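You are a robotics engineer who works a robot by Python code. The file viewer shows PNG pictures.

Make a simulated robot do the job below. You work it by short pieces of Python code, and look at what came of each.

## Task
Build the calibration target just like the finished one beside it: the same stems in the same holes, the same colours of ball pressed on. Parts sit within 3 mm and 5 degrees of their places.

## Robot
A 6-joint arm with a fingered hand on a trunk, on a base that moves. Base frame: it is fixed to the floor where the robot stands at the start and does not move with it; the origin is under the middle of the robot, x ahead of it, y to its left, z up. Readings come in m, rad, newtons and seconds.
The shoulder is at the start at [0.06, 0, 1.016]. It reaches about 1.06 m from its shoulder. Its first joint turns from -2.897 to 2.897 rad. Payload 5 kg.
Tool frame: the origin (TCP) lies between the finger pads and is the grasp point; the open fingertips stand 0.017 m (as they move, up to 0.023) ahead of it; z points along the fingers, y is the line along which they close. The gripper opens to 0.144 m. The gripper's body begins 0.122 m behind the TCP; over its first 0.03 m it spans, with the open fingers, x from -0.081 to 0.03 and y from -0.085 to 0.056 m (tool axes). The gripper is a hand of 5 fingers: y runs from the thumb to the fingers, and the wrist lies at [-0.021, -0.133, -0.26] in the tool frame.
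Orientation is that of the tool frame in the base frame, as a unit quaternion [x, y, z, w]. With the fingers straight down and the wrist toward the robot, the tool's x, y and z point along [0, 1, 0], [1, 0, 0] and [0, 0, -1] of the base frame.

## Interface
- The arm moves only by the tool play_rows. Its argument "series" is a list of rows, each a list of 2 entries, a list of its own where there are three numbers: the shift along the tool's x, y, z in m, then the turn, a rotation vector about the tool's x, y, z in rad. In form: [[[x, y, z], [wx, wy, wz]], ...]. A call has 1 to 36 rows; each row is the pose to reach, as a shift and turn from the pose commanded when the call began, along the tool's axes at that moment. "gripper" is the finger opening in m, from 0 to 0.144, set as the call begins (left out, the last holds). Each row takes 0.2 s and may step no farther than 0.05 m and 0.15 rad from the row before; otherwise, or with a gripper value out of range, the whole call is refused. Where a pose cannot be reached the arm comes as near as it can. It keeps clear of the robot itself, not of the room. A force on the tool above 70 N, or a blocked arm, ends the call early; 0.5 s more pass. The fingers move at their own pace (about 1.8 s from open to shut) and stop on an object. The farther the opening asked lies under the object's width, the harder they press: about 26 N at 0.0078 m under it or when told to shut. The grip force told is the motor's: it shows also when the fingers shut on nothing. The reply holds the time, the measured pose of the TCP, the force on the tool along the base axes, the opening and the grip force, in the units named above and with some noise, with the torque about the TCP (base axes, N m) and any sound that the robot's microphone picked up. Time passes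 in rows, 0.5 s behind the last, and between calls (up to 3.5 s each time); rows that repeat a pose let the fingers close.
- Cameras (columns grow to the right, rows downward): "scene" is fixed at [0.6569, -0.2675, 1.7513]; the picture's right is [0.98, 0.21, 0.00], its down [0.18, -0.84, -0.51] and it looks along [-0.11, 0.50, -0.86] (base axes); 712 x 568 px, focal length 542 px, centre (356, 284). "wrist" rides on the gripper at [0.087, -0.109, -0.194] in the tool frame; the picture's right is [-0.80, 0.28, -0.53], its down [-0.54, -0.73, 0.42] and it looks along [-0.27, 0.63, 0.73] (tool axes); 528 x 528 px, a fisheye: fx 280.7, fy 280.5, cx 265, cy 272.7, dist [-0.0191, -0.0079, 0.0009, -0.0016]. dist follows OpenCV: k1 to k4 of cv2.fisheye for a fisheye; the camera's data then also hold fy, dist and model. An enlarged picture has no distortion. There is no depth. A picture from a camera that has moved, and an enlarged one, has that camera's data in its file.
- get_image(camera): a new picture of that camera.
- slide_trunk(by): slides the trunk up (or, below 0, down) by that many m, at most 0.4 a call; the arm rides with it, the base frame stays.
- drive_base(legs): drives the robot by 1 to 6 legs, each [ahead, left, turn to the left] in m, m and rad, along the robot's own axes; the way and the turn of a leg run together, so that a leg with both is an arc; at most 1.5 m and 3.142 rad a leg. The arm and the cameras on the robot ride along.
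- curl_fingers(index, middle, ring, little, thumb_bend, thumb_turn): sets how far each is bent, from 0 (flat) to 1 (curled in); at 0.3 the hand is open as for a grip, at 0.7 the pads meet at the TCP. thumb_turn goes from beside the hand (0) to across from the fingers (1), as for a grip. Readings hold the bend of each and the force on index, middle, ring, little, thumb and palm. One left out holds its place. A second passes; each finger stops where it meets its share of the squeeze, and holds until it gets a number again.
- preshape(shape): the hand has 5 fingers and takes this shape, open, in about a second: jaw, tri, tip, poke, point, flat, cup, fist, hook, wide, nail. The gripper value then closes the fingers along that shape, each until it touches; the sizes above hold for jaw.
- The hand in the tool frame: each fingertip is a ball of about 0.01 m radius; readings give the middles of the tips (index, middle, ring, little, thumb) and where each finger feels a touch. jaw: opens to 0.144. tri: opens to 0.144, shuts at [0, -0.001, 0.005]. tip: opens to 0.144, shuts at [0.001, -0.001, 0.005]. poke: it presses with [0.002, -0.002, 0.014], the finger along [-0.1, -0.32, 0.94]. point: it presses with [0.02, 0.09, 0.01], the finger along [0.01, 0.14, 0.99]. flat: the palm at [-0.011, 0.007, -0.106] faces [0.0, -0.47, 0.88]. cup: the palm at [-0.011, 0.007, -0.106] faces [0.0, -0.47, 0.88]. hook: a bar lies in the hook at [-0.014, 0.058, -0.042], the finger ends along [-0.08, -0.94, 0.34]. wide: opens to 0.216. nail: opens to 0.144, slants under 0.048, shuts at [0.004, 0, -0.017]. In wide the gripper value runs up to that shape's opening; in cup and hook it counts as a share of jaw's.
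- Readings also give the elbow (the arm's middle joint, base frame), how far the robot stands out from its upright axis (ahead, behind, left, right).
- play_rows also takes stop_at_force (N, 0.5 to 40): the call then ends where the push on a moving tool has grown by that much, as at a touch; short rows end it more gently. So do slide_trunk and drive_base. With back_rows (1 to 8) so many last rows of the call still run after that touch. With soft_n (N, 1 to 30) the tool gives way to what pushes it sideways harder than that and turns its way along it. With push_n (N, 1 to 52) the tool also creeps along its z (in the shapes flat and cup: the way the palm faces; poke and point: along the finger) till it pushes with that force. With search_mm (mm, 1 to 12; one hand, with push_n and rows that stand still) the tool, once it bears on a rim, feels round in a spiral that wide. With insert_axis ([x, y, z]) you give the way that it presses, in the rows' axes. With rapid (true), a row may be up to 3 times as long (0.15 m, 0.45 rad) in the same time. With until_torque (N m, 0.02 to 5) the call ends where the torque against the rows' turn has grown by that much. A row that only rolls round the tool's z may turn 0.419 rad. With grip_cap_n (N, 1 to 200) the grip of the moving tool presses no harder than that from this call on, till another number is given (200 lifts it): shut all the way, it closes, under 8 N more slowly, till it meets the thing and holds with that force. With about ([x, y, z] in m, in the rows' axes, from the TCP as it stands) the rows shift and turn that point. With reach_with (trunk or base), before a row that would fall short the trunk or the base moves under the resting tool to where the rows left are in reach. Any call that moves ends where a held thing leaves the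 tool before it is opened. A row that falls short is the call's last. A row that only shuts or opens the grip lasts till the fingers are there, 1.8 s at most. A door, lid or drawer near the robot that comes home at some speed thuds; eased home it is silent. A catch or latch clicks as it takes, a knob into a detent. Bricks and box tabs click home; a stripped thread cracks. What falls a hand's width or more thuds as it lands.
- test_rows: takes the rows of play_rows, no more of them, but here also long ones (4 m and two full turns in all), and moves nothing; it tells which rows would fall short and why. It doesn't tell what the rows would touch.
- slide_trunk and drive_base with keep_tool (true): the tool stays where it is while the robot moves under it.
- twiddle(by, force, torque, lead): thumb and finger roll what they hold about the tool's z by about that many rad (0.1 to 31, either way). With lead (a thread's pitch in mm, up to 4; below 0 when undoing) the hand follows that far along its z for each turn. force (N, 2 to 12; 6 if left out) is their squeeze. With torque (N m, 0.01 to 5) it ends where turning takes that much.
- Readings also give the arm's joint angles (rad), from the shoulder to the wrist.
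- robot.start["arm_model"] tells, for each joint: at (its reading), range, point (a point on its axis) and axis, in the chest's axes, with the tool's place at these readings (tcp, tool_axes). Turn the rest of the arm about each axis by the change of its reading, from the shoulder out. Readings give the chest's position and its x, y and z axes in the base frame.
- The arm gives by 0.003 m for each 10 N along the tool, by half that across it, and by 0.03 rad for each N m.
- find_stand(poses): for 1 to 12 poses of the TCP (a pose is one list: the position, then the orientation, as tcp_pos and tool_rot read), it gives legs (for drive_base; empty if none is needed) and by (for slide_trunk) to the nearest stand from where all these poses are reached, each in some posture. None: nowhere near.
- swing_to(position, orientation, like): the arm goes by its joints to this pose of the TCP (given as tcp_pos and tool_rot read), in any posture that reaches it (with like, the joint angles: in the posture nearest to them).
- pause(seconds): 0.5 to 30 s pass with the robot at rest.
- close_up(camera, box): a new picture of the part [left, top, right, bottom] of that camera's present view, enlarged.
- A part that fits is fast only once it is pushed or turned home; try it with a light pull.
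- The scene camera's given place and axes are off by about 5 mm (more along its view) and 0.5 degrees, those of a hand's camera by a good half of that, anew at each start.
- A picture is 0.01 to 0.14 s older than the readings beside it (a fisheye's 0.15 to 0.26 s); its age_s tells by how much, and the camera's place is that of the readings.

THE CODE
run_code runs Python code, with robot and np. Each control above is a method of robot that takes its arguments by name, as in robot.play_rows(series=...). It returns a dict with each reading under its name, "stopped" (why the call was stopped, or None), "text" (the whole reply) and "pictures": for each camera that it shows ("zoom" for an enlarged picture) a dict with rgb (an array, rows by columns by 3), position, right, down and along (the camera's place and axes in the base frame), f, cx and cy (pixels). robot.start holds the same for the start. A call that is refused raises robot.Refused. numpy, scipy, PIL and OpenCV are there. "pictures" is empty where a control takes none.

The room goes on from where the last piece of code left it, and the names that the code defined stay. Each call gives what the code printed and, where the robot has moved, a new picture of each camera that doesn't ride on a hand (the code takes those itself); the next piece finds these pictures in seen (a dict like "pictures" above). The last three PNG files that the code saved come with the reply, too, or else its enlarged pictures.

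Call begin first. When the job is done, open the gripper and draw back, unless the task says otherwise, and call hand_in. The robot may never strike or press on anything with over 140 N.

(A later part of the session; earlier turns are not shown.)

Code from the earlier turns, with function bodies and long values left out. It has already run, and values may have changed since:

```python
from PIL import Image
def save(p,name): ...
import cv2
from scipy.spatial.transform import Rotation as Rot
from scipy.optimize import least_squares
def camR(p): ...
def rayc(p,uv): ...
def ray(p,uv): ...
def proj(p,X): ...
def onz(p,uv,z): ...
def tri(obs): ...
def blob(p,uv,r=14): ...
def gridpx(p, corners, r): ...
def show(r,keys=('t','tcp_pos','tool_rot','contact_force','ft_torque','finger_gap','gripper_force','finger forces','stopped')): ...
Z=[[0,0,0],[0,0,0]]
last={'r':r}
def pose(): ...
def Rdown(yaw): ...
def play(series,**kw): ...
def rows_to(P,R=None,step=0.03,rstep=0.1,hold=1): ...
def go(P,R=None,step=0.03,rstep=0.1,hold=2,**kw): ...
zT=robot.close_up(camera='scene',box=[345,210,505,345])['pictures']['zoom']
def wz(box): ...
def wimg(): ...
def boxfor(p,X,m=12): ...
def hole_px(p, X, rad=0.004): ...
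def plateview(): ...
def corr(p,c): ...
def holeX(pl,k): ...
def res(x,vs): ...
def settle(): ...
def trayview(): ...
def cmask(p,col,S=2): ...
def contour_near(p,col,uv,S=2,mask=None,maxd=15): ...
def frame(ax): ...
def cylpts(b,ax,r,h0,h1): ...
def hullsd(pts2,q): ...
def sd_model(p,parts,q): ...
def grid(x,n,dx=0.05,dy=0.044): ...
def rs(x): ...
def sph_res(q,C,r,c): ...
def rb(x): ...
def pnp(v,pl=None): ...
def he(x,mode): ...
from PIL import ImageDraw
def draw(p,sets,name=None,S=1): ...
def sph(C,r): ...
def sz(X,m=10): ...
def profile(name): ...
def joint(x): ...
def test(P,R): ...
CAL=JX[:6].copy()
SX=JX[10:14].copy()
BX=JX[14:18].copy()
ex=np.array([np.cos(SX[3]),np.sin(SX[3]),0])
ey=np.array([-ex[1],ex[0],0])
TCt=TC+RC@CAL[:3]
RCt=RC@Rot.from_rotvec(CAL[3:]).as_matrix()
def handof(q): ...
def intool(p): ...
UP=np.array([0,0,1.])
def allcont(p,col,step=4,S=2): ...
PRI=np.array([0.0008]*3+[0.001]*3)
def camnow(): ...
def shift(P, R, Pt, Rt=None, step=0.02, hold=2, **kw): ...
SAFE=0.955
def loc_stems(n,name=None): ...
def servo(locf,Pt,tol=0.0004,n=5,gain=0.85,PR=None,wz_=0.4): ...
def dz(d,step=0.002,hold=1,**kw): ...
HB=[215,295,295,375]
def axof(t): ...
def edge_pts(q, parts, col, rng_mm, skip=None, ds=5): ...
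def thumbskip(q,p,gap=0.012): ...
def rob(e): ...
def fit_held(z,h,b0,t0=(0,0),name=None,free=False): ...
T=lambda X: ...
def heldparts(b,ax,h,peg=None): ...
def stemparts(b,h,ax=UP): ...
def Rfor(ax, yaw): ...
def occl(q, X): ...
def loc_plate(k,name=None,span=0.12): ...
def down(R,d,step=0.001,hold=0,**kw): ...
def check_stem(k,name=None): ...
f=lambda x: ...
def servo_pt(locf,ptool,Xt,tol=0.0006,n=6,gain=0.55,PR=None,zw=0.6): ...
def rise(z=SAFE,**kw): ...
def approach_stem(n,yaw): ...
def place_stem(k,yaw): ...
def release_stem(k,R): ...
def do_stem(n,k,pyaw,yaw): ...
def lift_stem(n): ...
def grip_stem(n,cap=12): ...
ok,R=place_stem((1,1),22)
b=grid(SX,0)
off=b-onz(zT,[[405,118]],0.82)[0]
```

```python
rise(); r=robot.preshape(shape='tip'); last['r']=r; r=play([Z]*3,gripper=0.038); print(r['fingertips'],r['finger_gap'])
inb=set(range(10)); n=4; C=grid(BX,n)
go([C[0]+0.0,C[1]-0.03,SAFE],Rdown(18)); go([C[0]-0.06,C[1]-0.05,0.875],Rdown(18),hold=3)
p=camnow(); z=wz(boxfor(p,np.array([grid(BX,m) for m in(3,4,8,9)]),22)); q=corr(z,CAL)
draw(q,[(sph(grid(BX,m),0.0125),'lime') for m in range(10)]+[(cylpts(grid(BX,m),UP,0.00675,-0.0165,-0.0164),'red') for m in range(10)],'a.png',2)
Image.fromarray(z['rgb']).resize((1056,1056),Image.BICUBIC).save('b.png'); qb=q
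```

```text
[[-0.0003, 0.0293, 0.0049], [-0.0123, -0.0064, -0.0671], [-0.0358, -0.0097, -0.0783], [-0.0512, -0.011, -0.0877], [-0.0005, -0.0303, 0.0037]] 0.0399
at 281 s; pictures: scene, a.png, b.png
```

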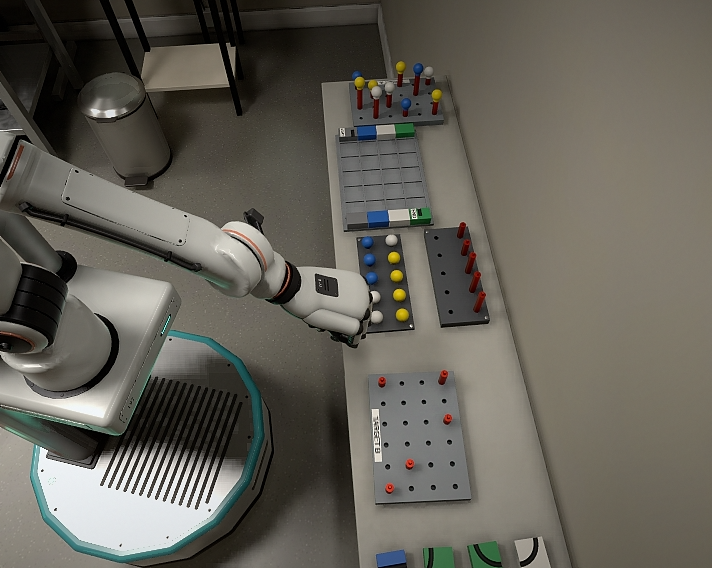

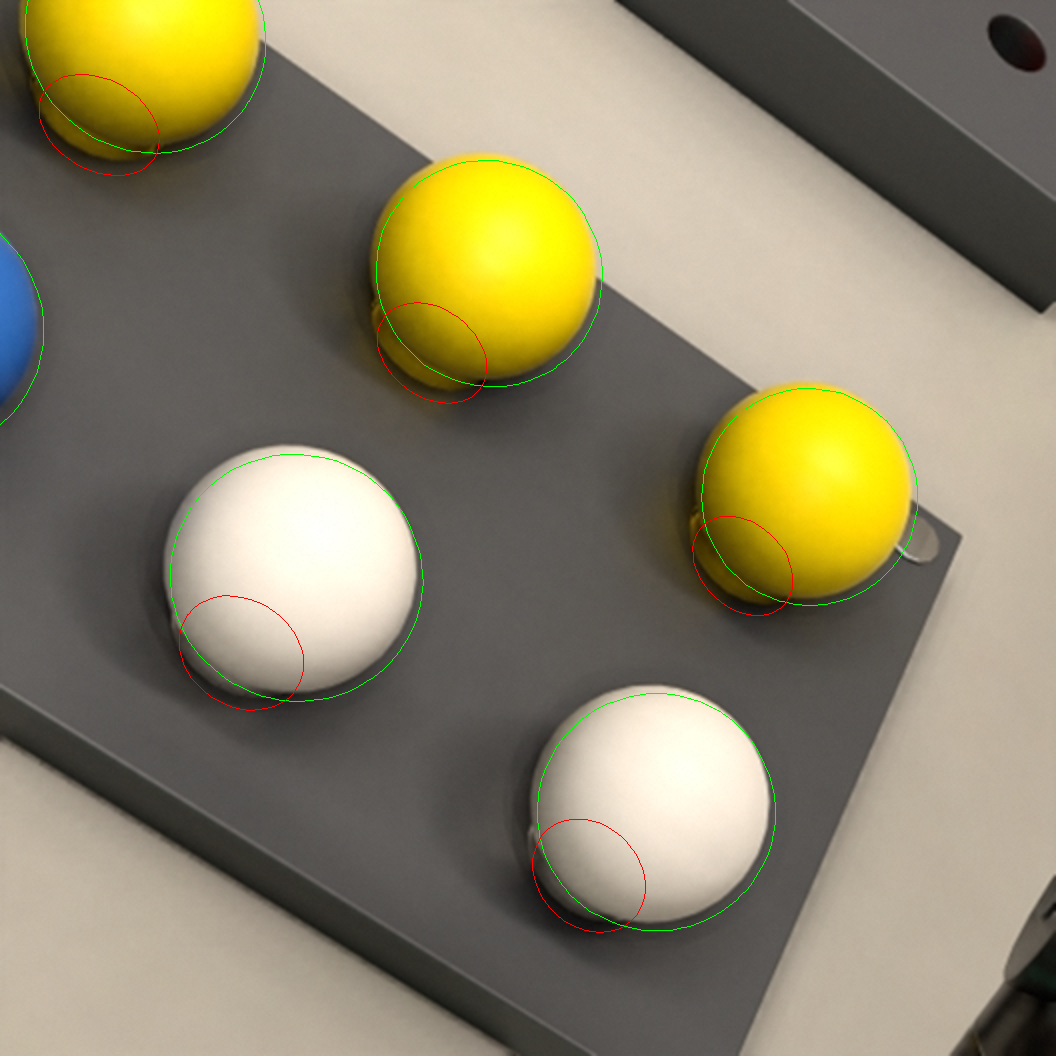

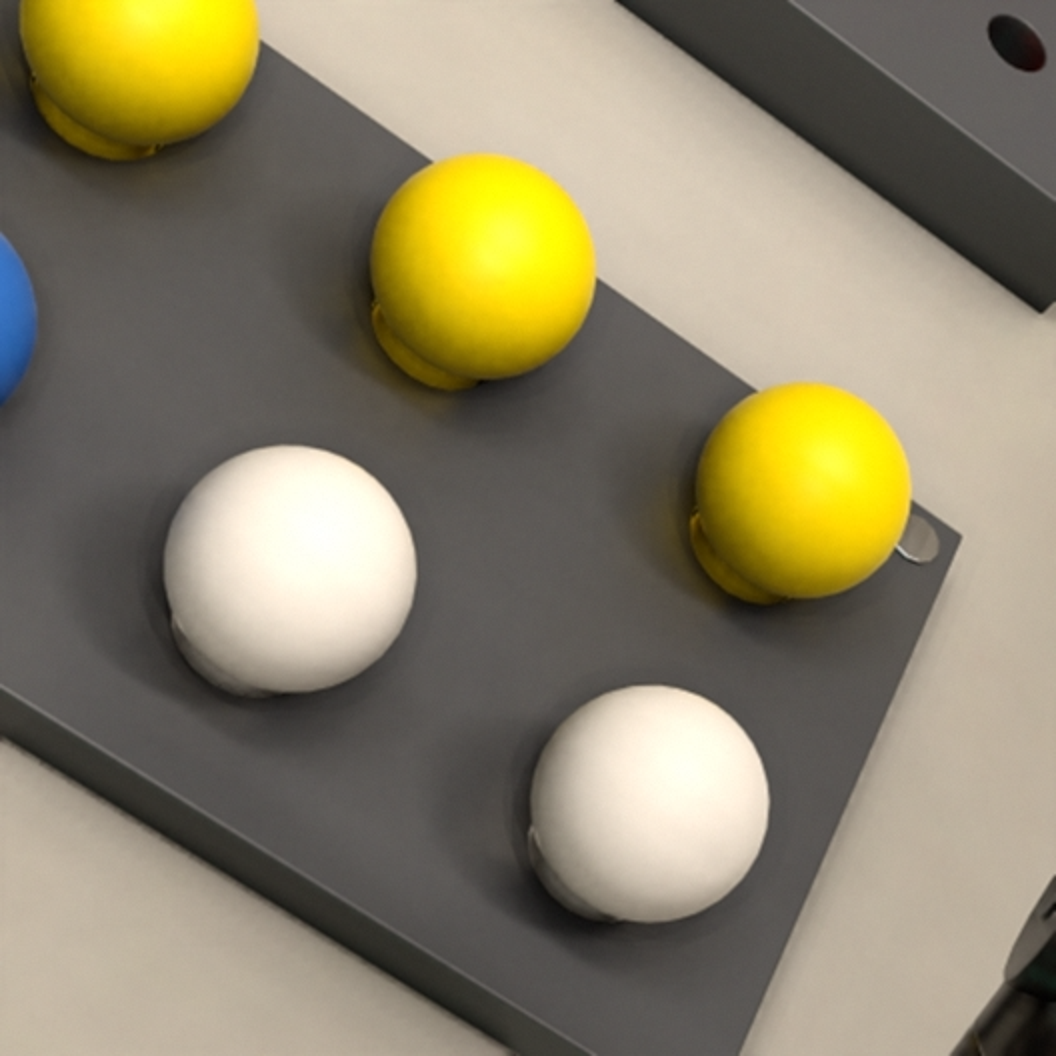

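```python
rise(0.90); Rp=Rdown(-23); go(C+UP*0.06,Rp,hold=3)
p=camnow(); 
im=Image.fromarray(p['rgb']).resize((1056,1056),Image.BICUBIC); d=ImageDraw.Draw(im)
HANDPOLY=np.array([(528,528),(440,528),(440,440),(370,400),(330,392),(300,398),(262,385),(238,378),(232,358),(240,346),(262,343),(290,342),(297,305),(283,312),(268,320),(252,314),(250,298),(270,270),(300,232),(330,200),(350,190),(400,200),(528,280)],float)
d.polygon([tuple(a*2) for a in HANDPOLY],outline='lime'); im.save('a.png')
```

```text
at 284 s; pictures: scene, a.png
```

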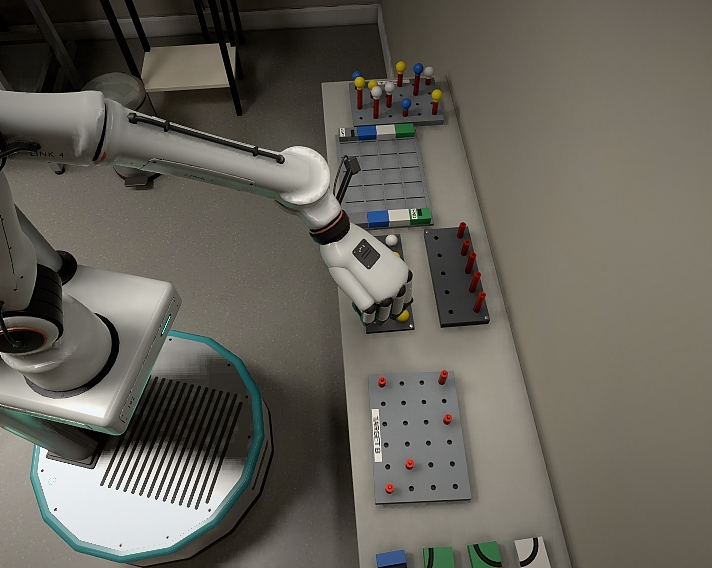

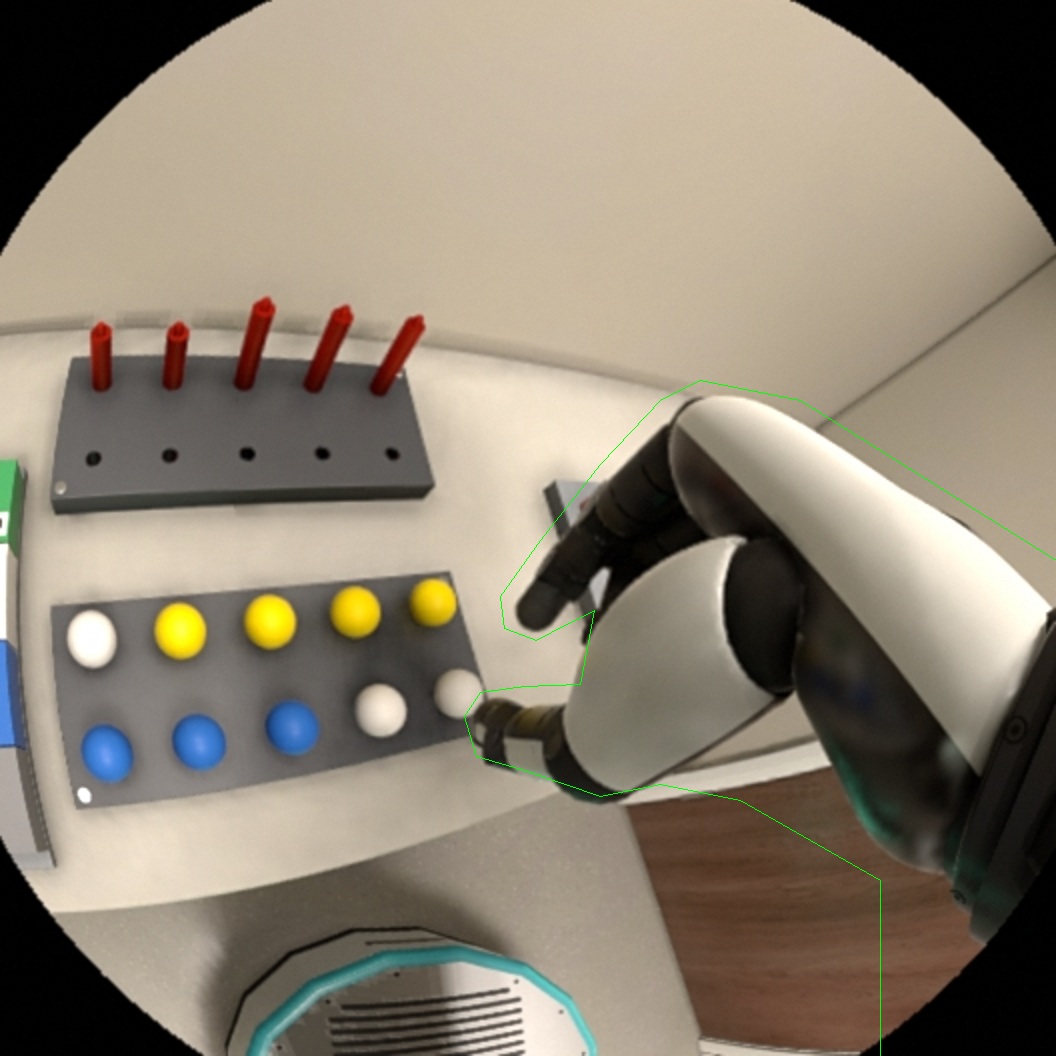

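```python
RAW=intool(p)
def handskip(q,pts):
    d=rayc(q,pts)@RCt.T; uv=proj(RAW,TCt+d*0.3); poly=HANDPOLY.astype(np.float32)
    return np.array([cv2.pointPolygonTest(poly,(float(a),float(b)),False)>0 for a,b in uv])
def sphring(q,C,r,n=64):
    v=C-q['position']; D=np.linalg.norm(v); u,w,a=frame(v); t=np.arange(n)*2*np.pi/n
    return C-a*r*r/D+r*np.sqrt(1-(r/D)**2)*(np.outer(np.cos(t),u)+np.outer(np.sin(t),w))
def grad_edges(q,p,n,rng_mm,thr=7):
    mm=q['f']/0.25/1000; im=cv2.GaussianBlur(q['rgb'].astype(np.float32),(0,0),0.8); W=im.shape[0]
    ok=(p.min(1)>6)&(p.max(1)<W-6); p=p[ok]; n=n[ok]
    if len(p)==0: return p
    ts=np.arange(-rng_mm*mm,rng_mm*mm,0.2)
    def samp(off):
        g=p[:,None]+n[:,None]*(ts+off)[None,:,None]; return cv2.remap(im,g[...,0].astype(np.float32),g[...,1].astype(np.float32),cv2.INTER_CUBIC,borderMode=cv2.BORDER_REPLICATE)
    gr=np.linalg.norm(samp(1.0)-samp(-1.0),axis=2); k=gr.argmax(1); ok=(gr.max(1)>thr)&(k>0)&(k<len(ts)-1)
    return (p+n*ts[k][:,None])[ok]
NECK=(0.007,0.0155)
def neckpts(C,ax): return cylpts(C,ax,NECK[0],-NECK[1],-0.009)
def ball_edges(q,C,rng,skip,ax=UP,n=64):
    p=proj(q,sphring(q,C,0.0125,n)); t=np.roll(p,-1,0)-np.roll(p,1,0); nr=np.c_[t[:,1],-t[:,0]]; nr/=np.linalg.norm(nr,axis=1)[:,None]
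    nr*=np.sign(((p-p.mean(0))*nr).sum(1))[:,None]; mm=q['f']/0.25/1000
    ok=(hullsd(proj(q,neckpts(C,ax)),p)>0.8*mm)&~skip(q,p)
    return grad_edges(q,p[ok],nr[ok],rng)
def sphd(q,C,c): return (np.linalg.norm(np.cross(ray(q,c),C-q['position']),axis=1)-0.0125)*1000
def loc_balls(n,name=None):
    p=camnow(); C=grid(BX,n)
    near=[m for m in range(10) if np.linalg.norm(grid(BX,m)-C)<0.105 and m in inb]
    z=wz(boxfor(p,np.array([grid(BX,m) for m in near]),20)); q0=corr(z,CAL); y=np.zeros(6); off=np.zeros(2)
    for rng in(3.0,1.0,0.6):
        q=corr(q0,y); E={m:ball_edges(q,grid(BX,m)+(m==n)*np.r_[off,0],rng,handskip) for m in inb}; E={m:c for m,c in E.items() if len(c)>10}
        def f(x):
            q=corr(q0,x[:6]); return np.concatenate([0.2*rob(sphd(q,grid(BX,m)+(m==n)*np.r_[x[6:],0],c)/0.1) for m,c in E.items()]+[x[:6]/PRI,x[6:]/0.0002])
        x=least_squares(f,np.r_[y,off],x_scale=0.001,max_nfev=20).x; y=x[:6]; off=x[6:]
    q=corr(q0,y); P,R=handof(q); P=P-np.r_[off,0]
    print('balls',(y*1000).round(1),'off',(off*1000).round(2),{m:(len(c),round(float(np.median(np.abs(sphd(q,grid(BX,m)+(m==n)*np.r_[off,0],c)))),2)) for m,c in E.items()},'ball in tool',(R.T@(C-P)*1000).round(2))
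    if name:
        im=Image.fromarray(draw(q,[(sphring(q,grid(BX,m),0.0125),'lime') for m in inb],None,2)); d=ImageDraw.Draw(im)
        for c in E.values():
            for a in c*2+0.5: d.ellipse([a[0]-1,a[1]-1,a[0]+1,a[1]+1],fill='red')
        im.save(name)
    return P,R
BPIN=np.array([0.0008,0.0005,0.0045])
L=lambda:loc_balls(n)
P,R=loc_balls(n,'b.png'); r=shift(P,R,C+UP*0.03-Rp@BPIN,Rp,step=0.005,stop_at_force=4)
P,R=servo_pt(L,BPIN,C+UP*0.03,tol=0.0012)
r=shift(P,R,C+UP*0.0015-R@BPIN,step=0.005,stop_at_force=4)
P,R=servo_pt(L,BPIN,C,tol=0.0005); loc_balls(n,'a.png'); show(last['r'])
```

```text
balls [-1.   0.1 -0.8 -0.7 -0.2  0.9] off [ 0.05 -0.04] {1: (15, 0.04), 2: (60, 0.08), 3: (64, 0.03), 4: (38, 0.03), 7: (64, 0.04), 8: (55, 0.03), 9: (52, 0.09)} ball in tool [ 1.64 -1.16 61.08]
  servo 0 err [-0.71  0.07  0.77] balls [ 0.6  1.2  0.1 -0.3 -0.  -0.5] off [-0.02 -0.  ] {2: (64, 0.08), 3: (61, 0.03), 4: (33, 0.05), 7: (64, 0.04), 8: (54, 0.03), 9: (50, 0.03)} ball in tool [ 0.63 -0.16 33.73]
Traceback (most recent call last):
  File "code48", line 48, in <module>
    P,R=servo_pt(L,BPIN,C,tol=0.0005); loc_balls(n,'a.png'); show(last['r'])
        ~~~~~~~~^^^^^^^^^^^^^^^^^^^^^
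  File "code35", line 12, in servo_pt
    assert np.linalg.norm(r['contact_force'])<4,r['text']
           ^^^^^^^^^^^^^^^^^^^^^^^^^^^^^^^^^^^^
AssertionError: t: 291.9
tcp_pos: [0.5893, 0.2022, 0.8271]
tool_rot: [0.832, 0.555, 0.001, 0.0]
contact_force: [0.1, 0.2, 4.3]
mean force: [-0.52, 0.74, 3.21]
ft_torque: [-0.04, -0.11, 0.0]
finger_gap: 0.0358
gripper_force: 0.0
shape: tip
bend: [0.58, 0.93, 0.95, 0.96, 0.59, 1.0]
finger forces: [3.8, 0.0, 0.1, 0.0, 0.0, 0.0]
fingertips: [[0.0005, 0.03, 0.0052], [-0.0125, -0.0048, -0.0669], [-0.035, -0.0097, -0.0791], [-0.052, -0.0111, -0.0881], [-0.0004, -0.03, 0.004]]
touch: [[0.0036, 0.0342, 0.0184], -, -, -, -]
joint angles: [-0.531, 0.286, 0.0, 2.054, -1.171, 0.716, 1.522]
elbow: [0.1784, 0.0661, 1.3448]
joints allow a turn about the tool's z of: [2.967, -0.524]
trunk travel left (down, up): [-0.425, 0.165]
robot x, y, heading: [-0.0003, -0.002, 0.002]
stands out: [0.654, 0.319, 0.35, 0.319]
chest position: [0.0013, 0.002, 1.016]
chest axes: [[1.0, -0.0001, -0.0006], [0.0001, 1.0, -0.001], [0.0006, 0.001, 1.0]]
at 292 s; pictures: scene, b.png
```

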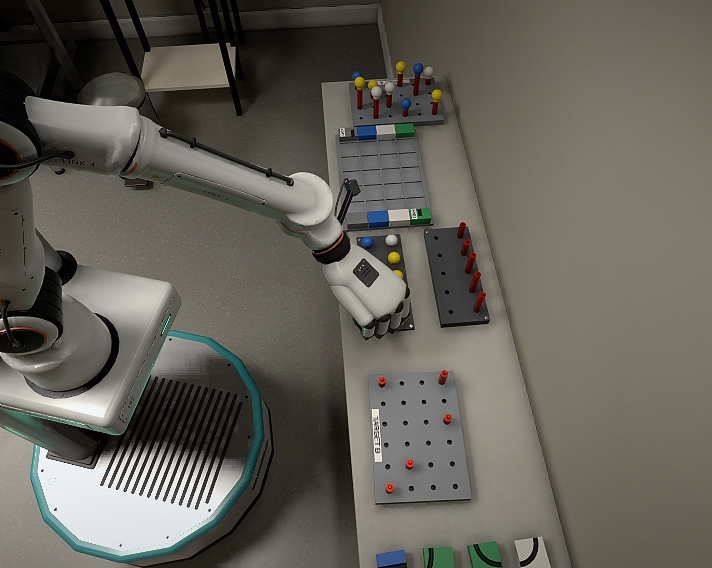

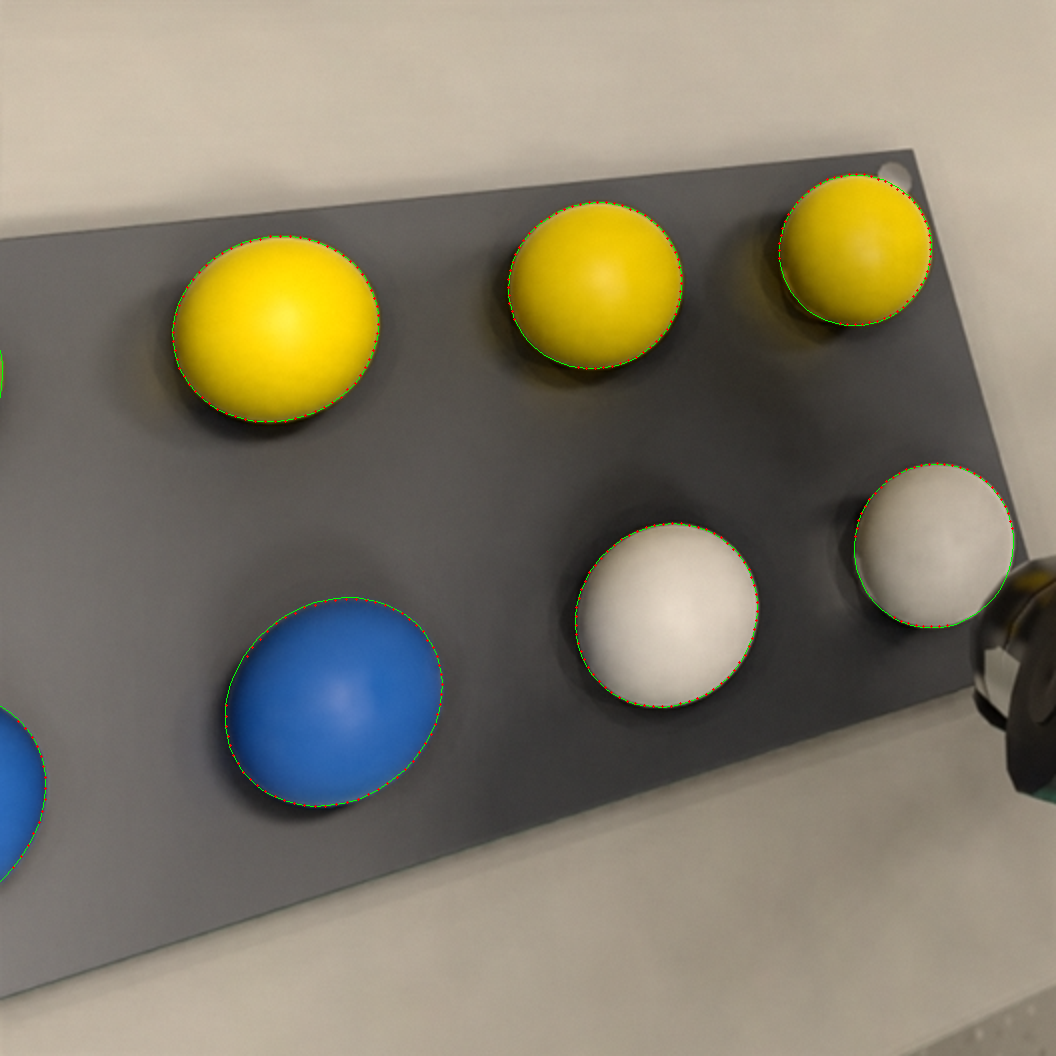

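```python
P,R=loc_balls(n)
r=down(R,-0.0028,hold=2); print(r['mean force'],r['finger forces'])
BPIN=np.array([0.0008,0.0005,0.0062])
P,R=servo_pt(L,BPIN,C,tol=0.0005); loc_balls(n,'a.png'); show(last['r'])
```

```text
balls [-0.3  0.7  0.1 -0.  -0.3 -0.5] off [0.15 0.02] {2: (64, 0.07), 3: (56, 0.04), 4: (26, 0.25), 7: (59, 0.05), 8: (53, 0.02), 9: (50, 0.08)} ball in tool [0.2  0.43 5.37]
[-0.09, 0.14, -0.03] [0.0, 0.0, 0.0, 0.0, 0.0, 0.0]
  servo 1 err [ 0.1  -0.08  0.01] balls [-0.1  0.5 -0.2  0.  -0.2 -0.4] off [0.16 0.03] {2: (64, 0.05), 3: (56, 0.03), 4: (26, 0.25), 7: (59, 0.05), 8: (53, 0.02), 9: (50, 0.08)} ball in tool [0.76 0.63 6.19]
balls [-0.1  0.5 -0.2  0.  -0.2 -0.4] off [0.16 0.03] {2: (64, 0.06), 3: (56, 0.03), 4: (26, 0.24), 7: (59, 0.05), 8: (53, 0.03), 9: (49, 0.07)} ball in tool [0.77 0.62 6.18]
{'t': 293.6, 'tcp_pos': [0.589, 0.2017, 0.8276], 'tool_rot': [0.833, 0.553, 0.001, 0.0], 'contact_force': [-0.2, 0.4, -0.7], 'ft_torque': [0.01, 0.0, -0.03], 'finger_gap': 0.0391, 'gripper_force': 0.1, 'finger forces': [0.0, 0.1, 0.0, 0.1, 0.0, 0.0], 'stopped': None}
at 294 s; pictures: scene, a.png
```

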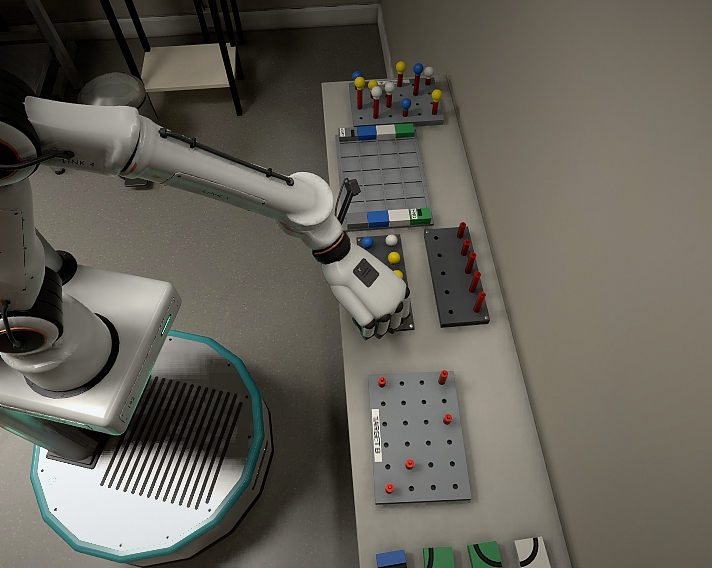

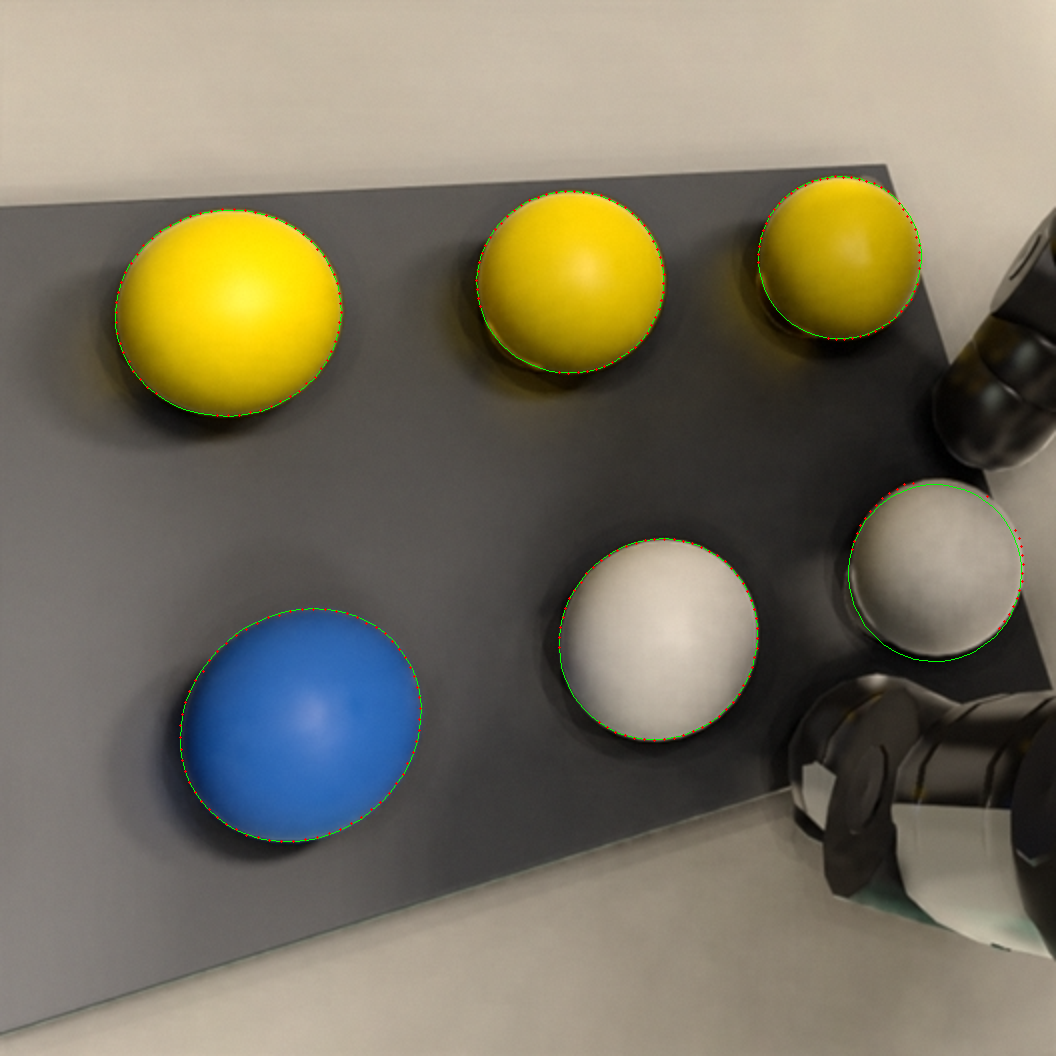

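```python
z=wz(HB); q=intool(z); ft=np.array(last['r']['fingertips'])
draw(q,[(sphring(q,np.array([0.00077,0.00062,0.00618]),0.0125),'lime'),(neckpts(np.array([0.00077,0.00062,0.00618]),-UP),'red'),(sph(ft[0],0.01),'cyan'),(sph(ft[4],0.01),'cyan')],'a.png',2)
```

```text
at 294 s; pictures: a.png
```

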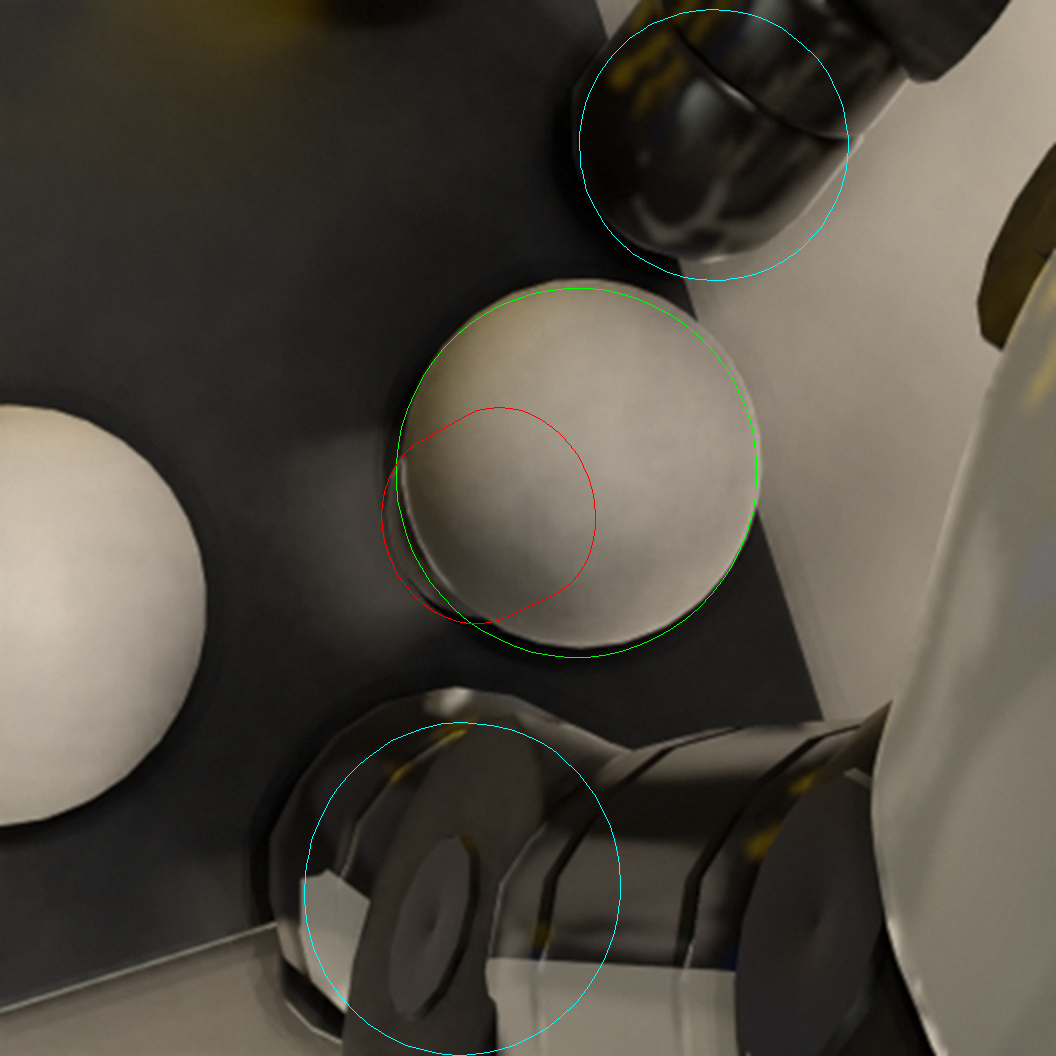

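```python
HANDPOLY=np.array([(528,528),(440,528),(440,440),(370,400),(330,400),(300,402),(262,388),(238,380),(233,360),(241,349),(262,347),(284,349),(290,325),(297,305),(283,309),(268,317),(256,313),(253,298),(270,270),(300,232),(330,200),(350,190),(400,200),(528,280)],float)
P,R=loc_balls(n); za=wz(HB)
r=play([Z]*8,gripper=0.0,grip_cap_n=12); print(r['text'])
P,R=loc_balls(n); cb=R.T@(C-P); zb=wz(HB)
r=down(R,-0.012,step=0.002); r=down(R,-0.04,step=0.01); r=settle(); print(r['finger forces'],r['touch']); zc=wz(HB)
Image.fromarray(np.hstack([draw(intool(z),[(sphring(intool(z),cb,0.0125),'lime'),(neckpts(cb,-UP),'red')]) for z in(za,zb,zc)])).save('a.png')
Image.fromarray(zc['rgb']).resize((1056,1056),Image.BICUBIC).save('b.png')
```

```text
balls [-0.1  0.5 -0.2 -0.1 -0.2 -0. ] off [ 0.44 -0.02] {2: (64, 0.06), 3: (56, 0.04), 4: (51, 0.32), 7: (59, 0.05), 8: (53, 0.03), 9: (50, 0.11)} ball in tool [0.83 0.94 6.15]
t: 296.2
tcp_pos: [0.5889, 0.2018, 0.8275]
tool_rot: [0.833, 0.553, -0.001, -0.001]
contact_force: [-0.7, -0.5, -0.4]
mean force: [-0.45, 0.31, 0.21]
ft_torque: [-0.01, 0.04, 0.01]
finger_gap: 0.0234
gripper_force: 12.4
shape: tip
bend: [0.64, 1.0, 1.0, 1.0, 0.64, 1.0]
finger forces: [9.6, 0.0, 0.1, 0.1, 10.2, 0.0]
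fingertips: [[0.0006, 0.0196, 0.005], [-0.0121, -0.0042, -0.0827], [-0.036, -0.0068, -0.0922], [-0.0517, -0.0084, -0.1002], [-0.0004, -0.0203, 0.0038]]
touch: [[0.0002, 0.0138, 0.003], -, -, -, [0.0013, -0.0107, 0.0031]]
joint angles: [-0.529, 0.284, 0.0, 2.054, -1.162, 0.717, 1.511]
elbow: [0.179, 0.0694, 1.3429]
joints allow a turn about the tool's z of: [2.967, -0.524]
trunk travel left (down, up): [-0.425, 0.165]
robot x, y, heading: [-0.0003, -0.002, 0.002]
stands out: [0.65, 0.319, 0.35, 0.319]
chest position: [0.0014, 0.0021, 1.016]
chest axes: [[1.0, 0.0, -0.0008], [0.0, 1.0, -0.0011], [0.0008, 0.0011, 1.0]]
balls [-0.2  0.4 -0.1  0.2 -0.2 -0.5] off [ 0.03 -0.06] {2: (64, 0.06), 3: (56, 0.03), 4: (30, 0.23), 7: (59, 0.06), 8: (53, 0.02), 9: (50, 0.08)} ball in tool [0.51 0.57 6.08]
[10.0, 0.1, 0.0, 0.1, 10.0, 0.0] [[-0.0006, 0.0123, 0.0039], None, None, None, [0.0013, -0.0117, 0.0034]]
at 299 s; pictures: scene, a.png, b.png
```

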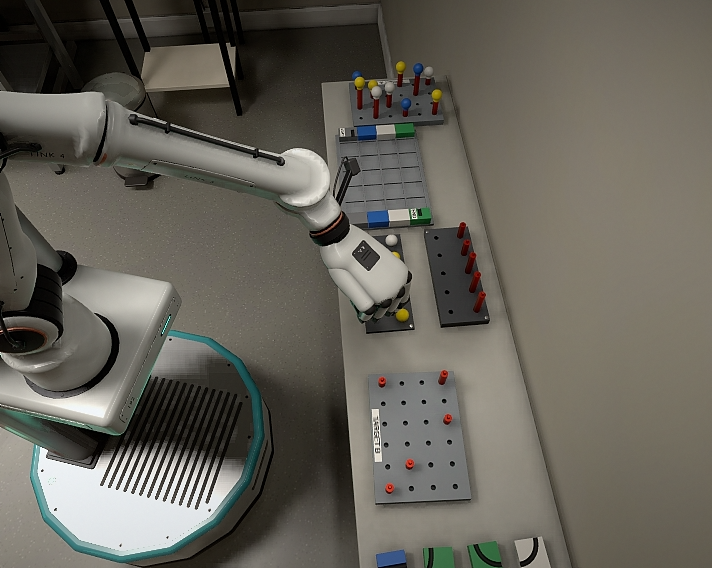

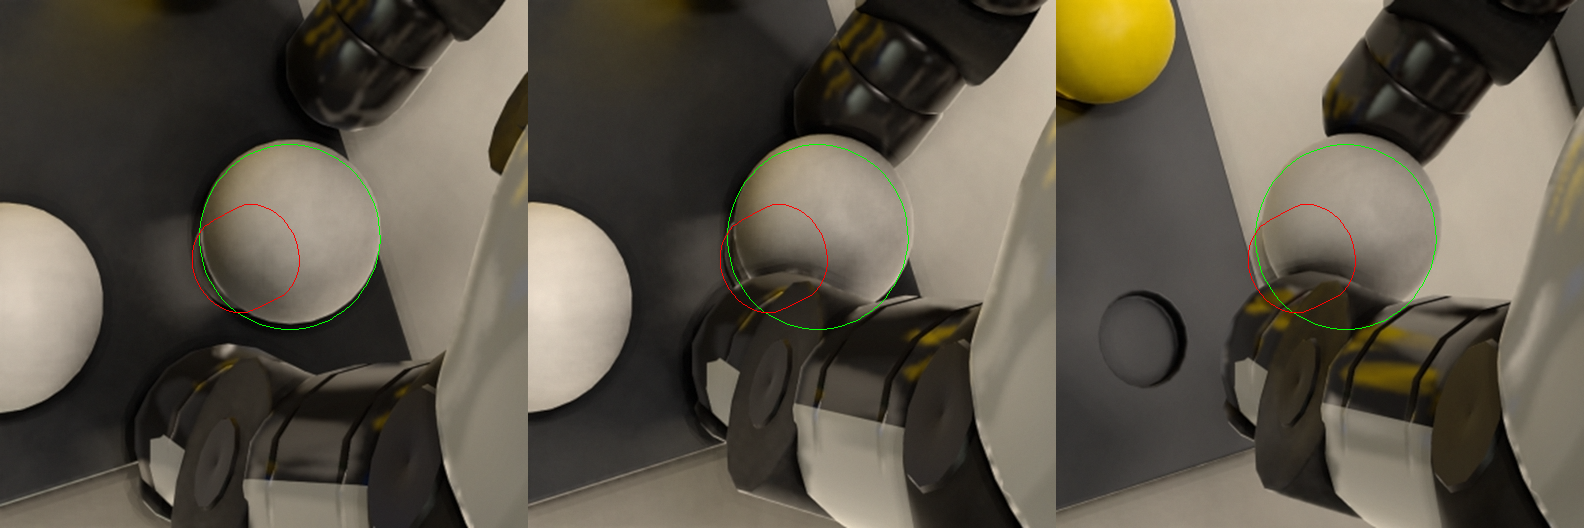

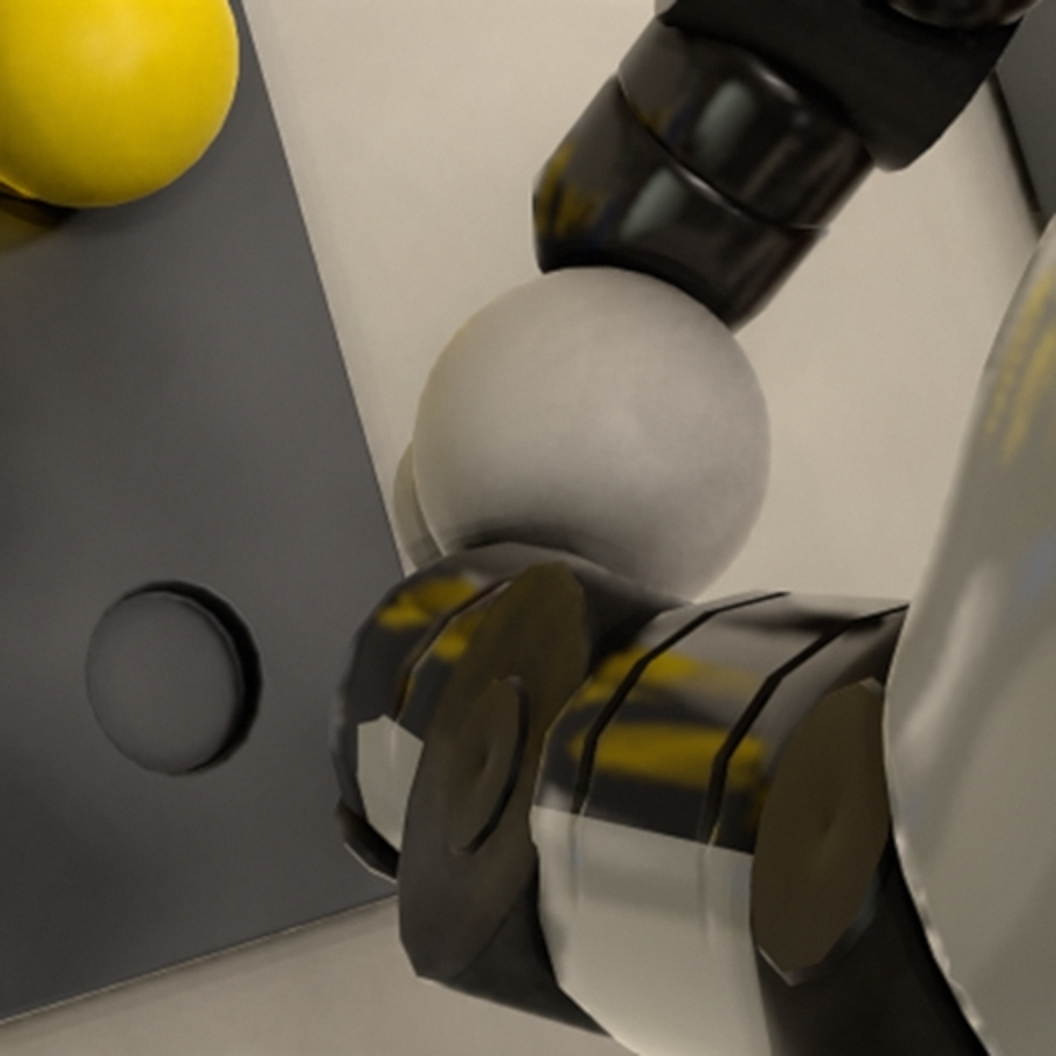

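```python
inb.discard(4); zb0,zc0,cb0=zb,zc,cb
r=go([0.60,0.05,1.10],Rdown(0))
for a in(-90,-105,-115):
    Rs=Rot.from_euler('x',a,degrees=True).as_matrix()@Rdown(0); print(a,test([0.62,-0.08,1.27],Rs)[:400], Rs.T@(zT['position']-[0.62,-0.08,1.27]))
```

```text
-90 every row is in reach
fingertips at the last pose, as now bent (base frame): [[0.639, -0.085, 1.269], [0.616, 0.004, 1.282], [0.613, 0.013, 1.304], [0.611, 0.02, 1.321], [0.599, -0.084, 1.27]] [-0.4813  0.0369  0.1875]
-105 every row is in reach
fingertips at the last pose, as now bent (base frame): [[0.639, -0.085, 1.27], [0.616, 0.004, 1.259], [0.613, 0.019, 1.279], [0.611, 0.03, 1.294], [0.599, -0.084, 1.271]] [-0.4164  0.0369  0.3057]
-115 every row is in reach
fingertips at the last pose, as now bent (base frame): [[0.639, -0.085, 1.271], [0.616, 0.001, 1.245], [0.613, 0.019, 1.262], [0.611, 0.032, 1.274], [0.599, -0.084, 1.271]] [-0.357   0.0369  0.3733]
at 302 s; pictures: scene
```

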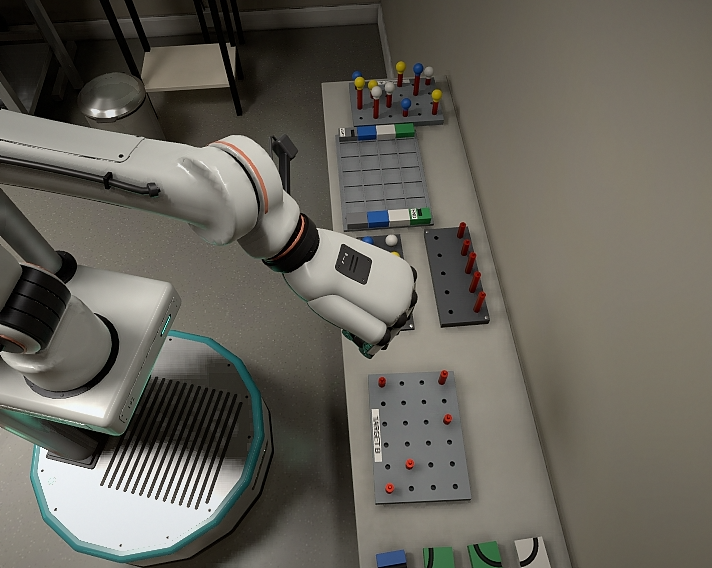

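```python
RS=Rot.from_euler('x',-112,degrees=True).as_matrix()@Rdown(0); PS=np.array([0.62,-0.06,1.27])
r=go(PS,RS,hold=3); r=settle(); show(r); print(r['joint angles'])
P,R=pose(); T=lambda X:np.array(X)@R.T+P
zs=sz(T([[0,0,0.01]]),47); print(zs['f'])
Image.fromarray(zs['rgb']).resize((1424,1136),Image.BICUBIC).save('a.png')
zc=wz(HB); Image.fromarray(zc['rgb']).resize((1056,1056),Image.BICUBIC).save('b.png')
```

```text
{'t': 307.5, 'tcp_pos': [0.6186, -0.0614, 1.2695], 'tool_rot': [-0.395, -0.396, 0.589, -0.584], 'contact_force': [0.3, -0.5, -0.1], 'ft_torque': [0.0, 0.02, 0.0], 'finger_gap': 0.0219, 'gripper_force': 12.2, 'finger forces': [10.2, 0.0, 0.0, 0.0, 10.1, 0.1], 'stopped': None}
[-0.415, 0.143, 0.0, 1.943, -2.531, 1.812, -0.239]
3272.1
at 308 s; pictures: scene, a.png, b.png
```

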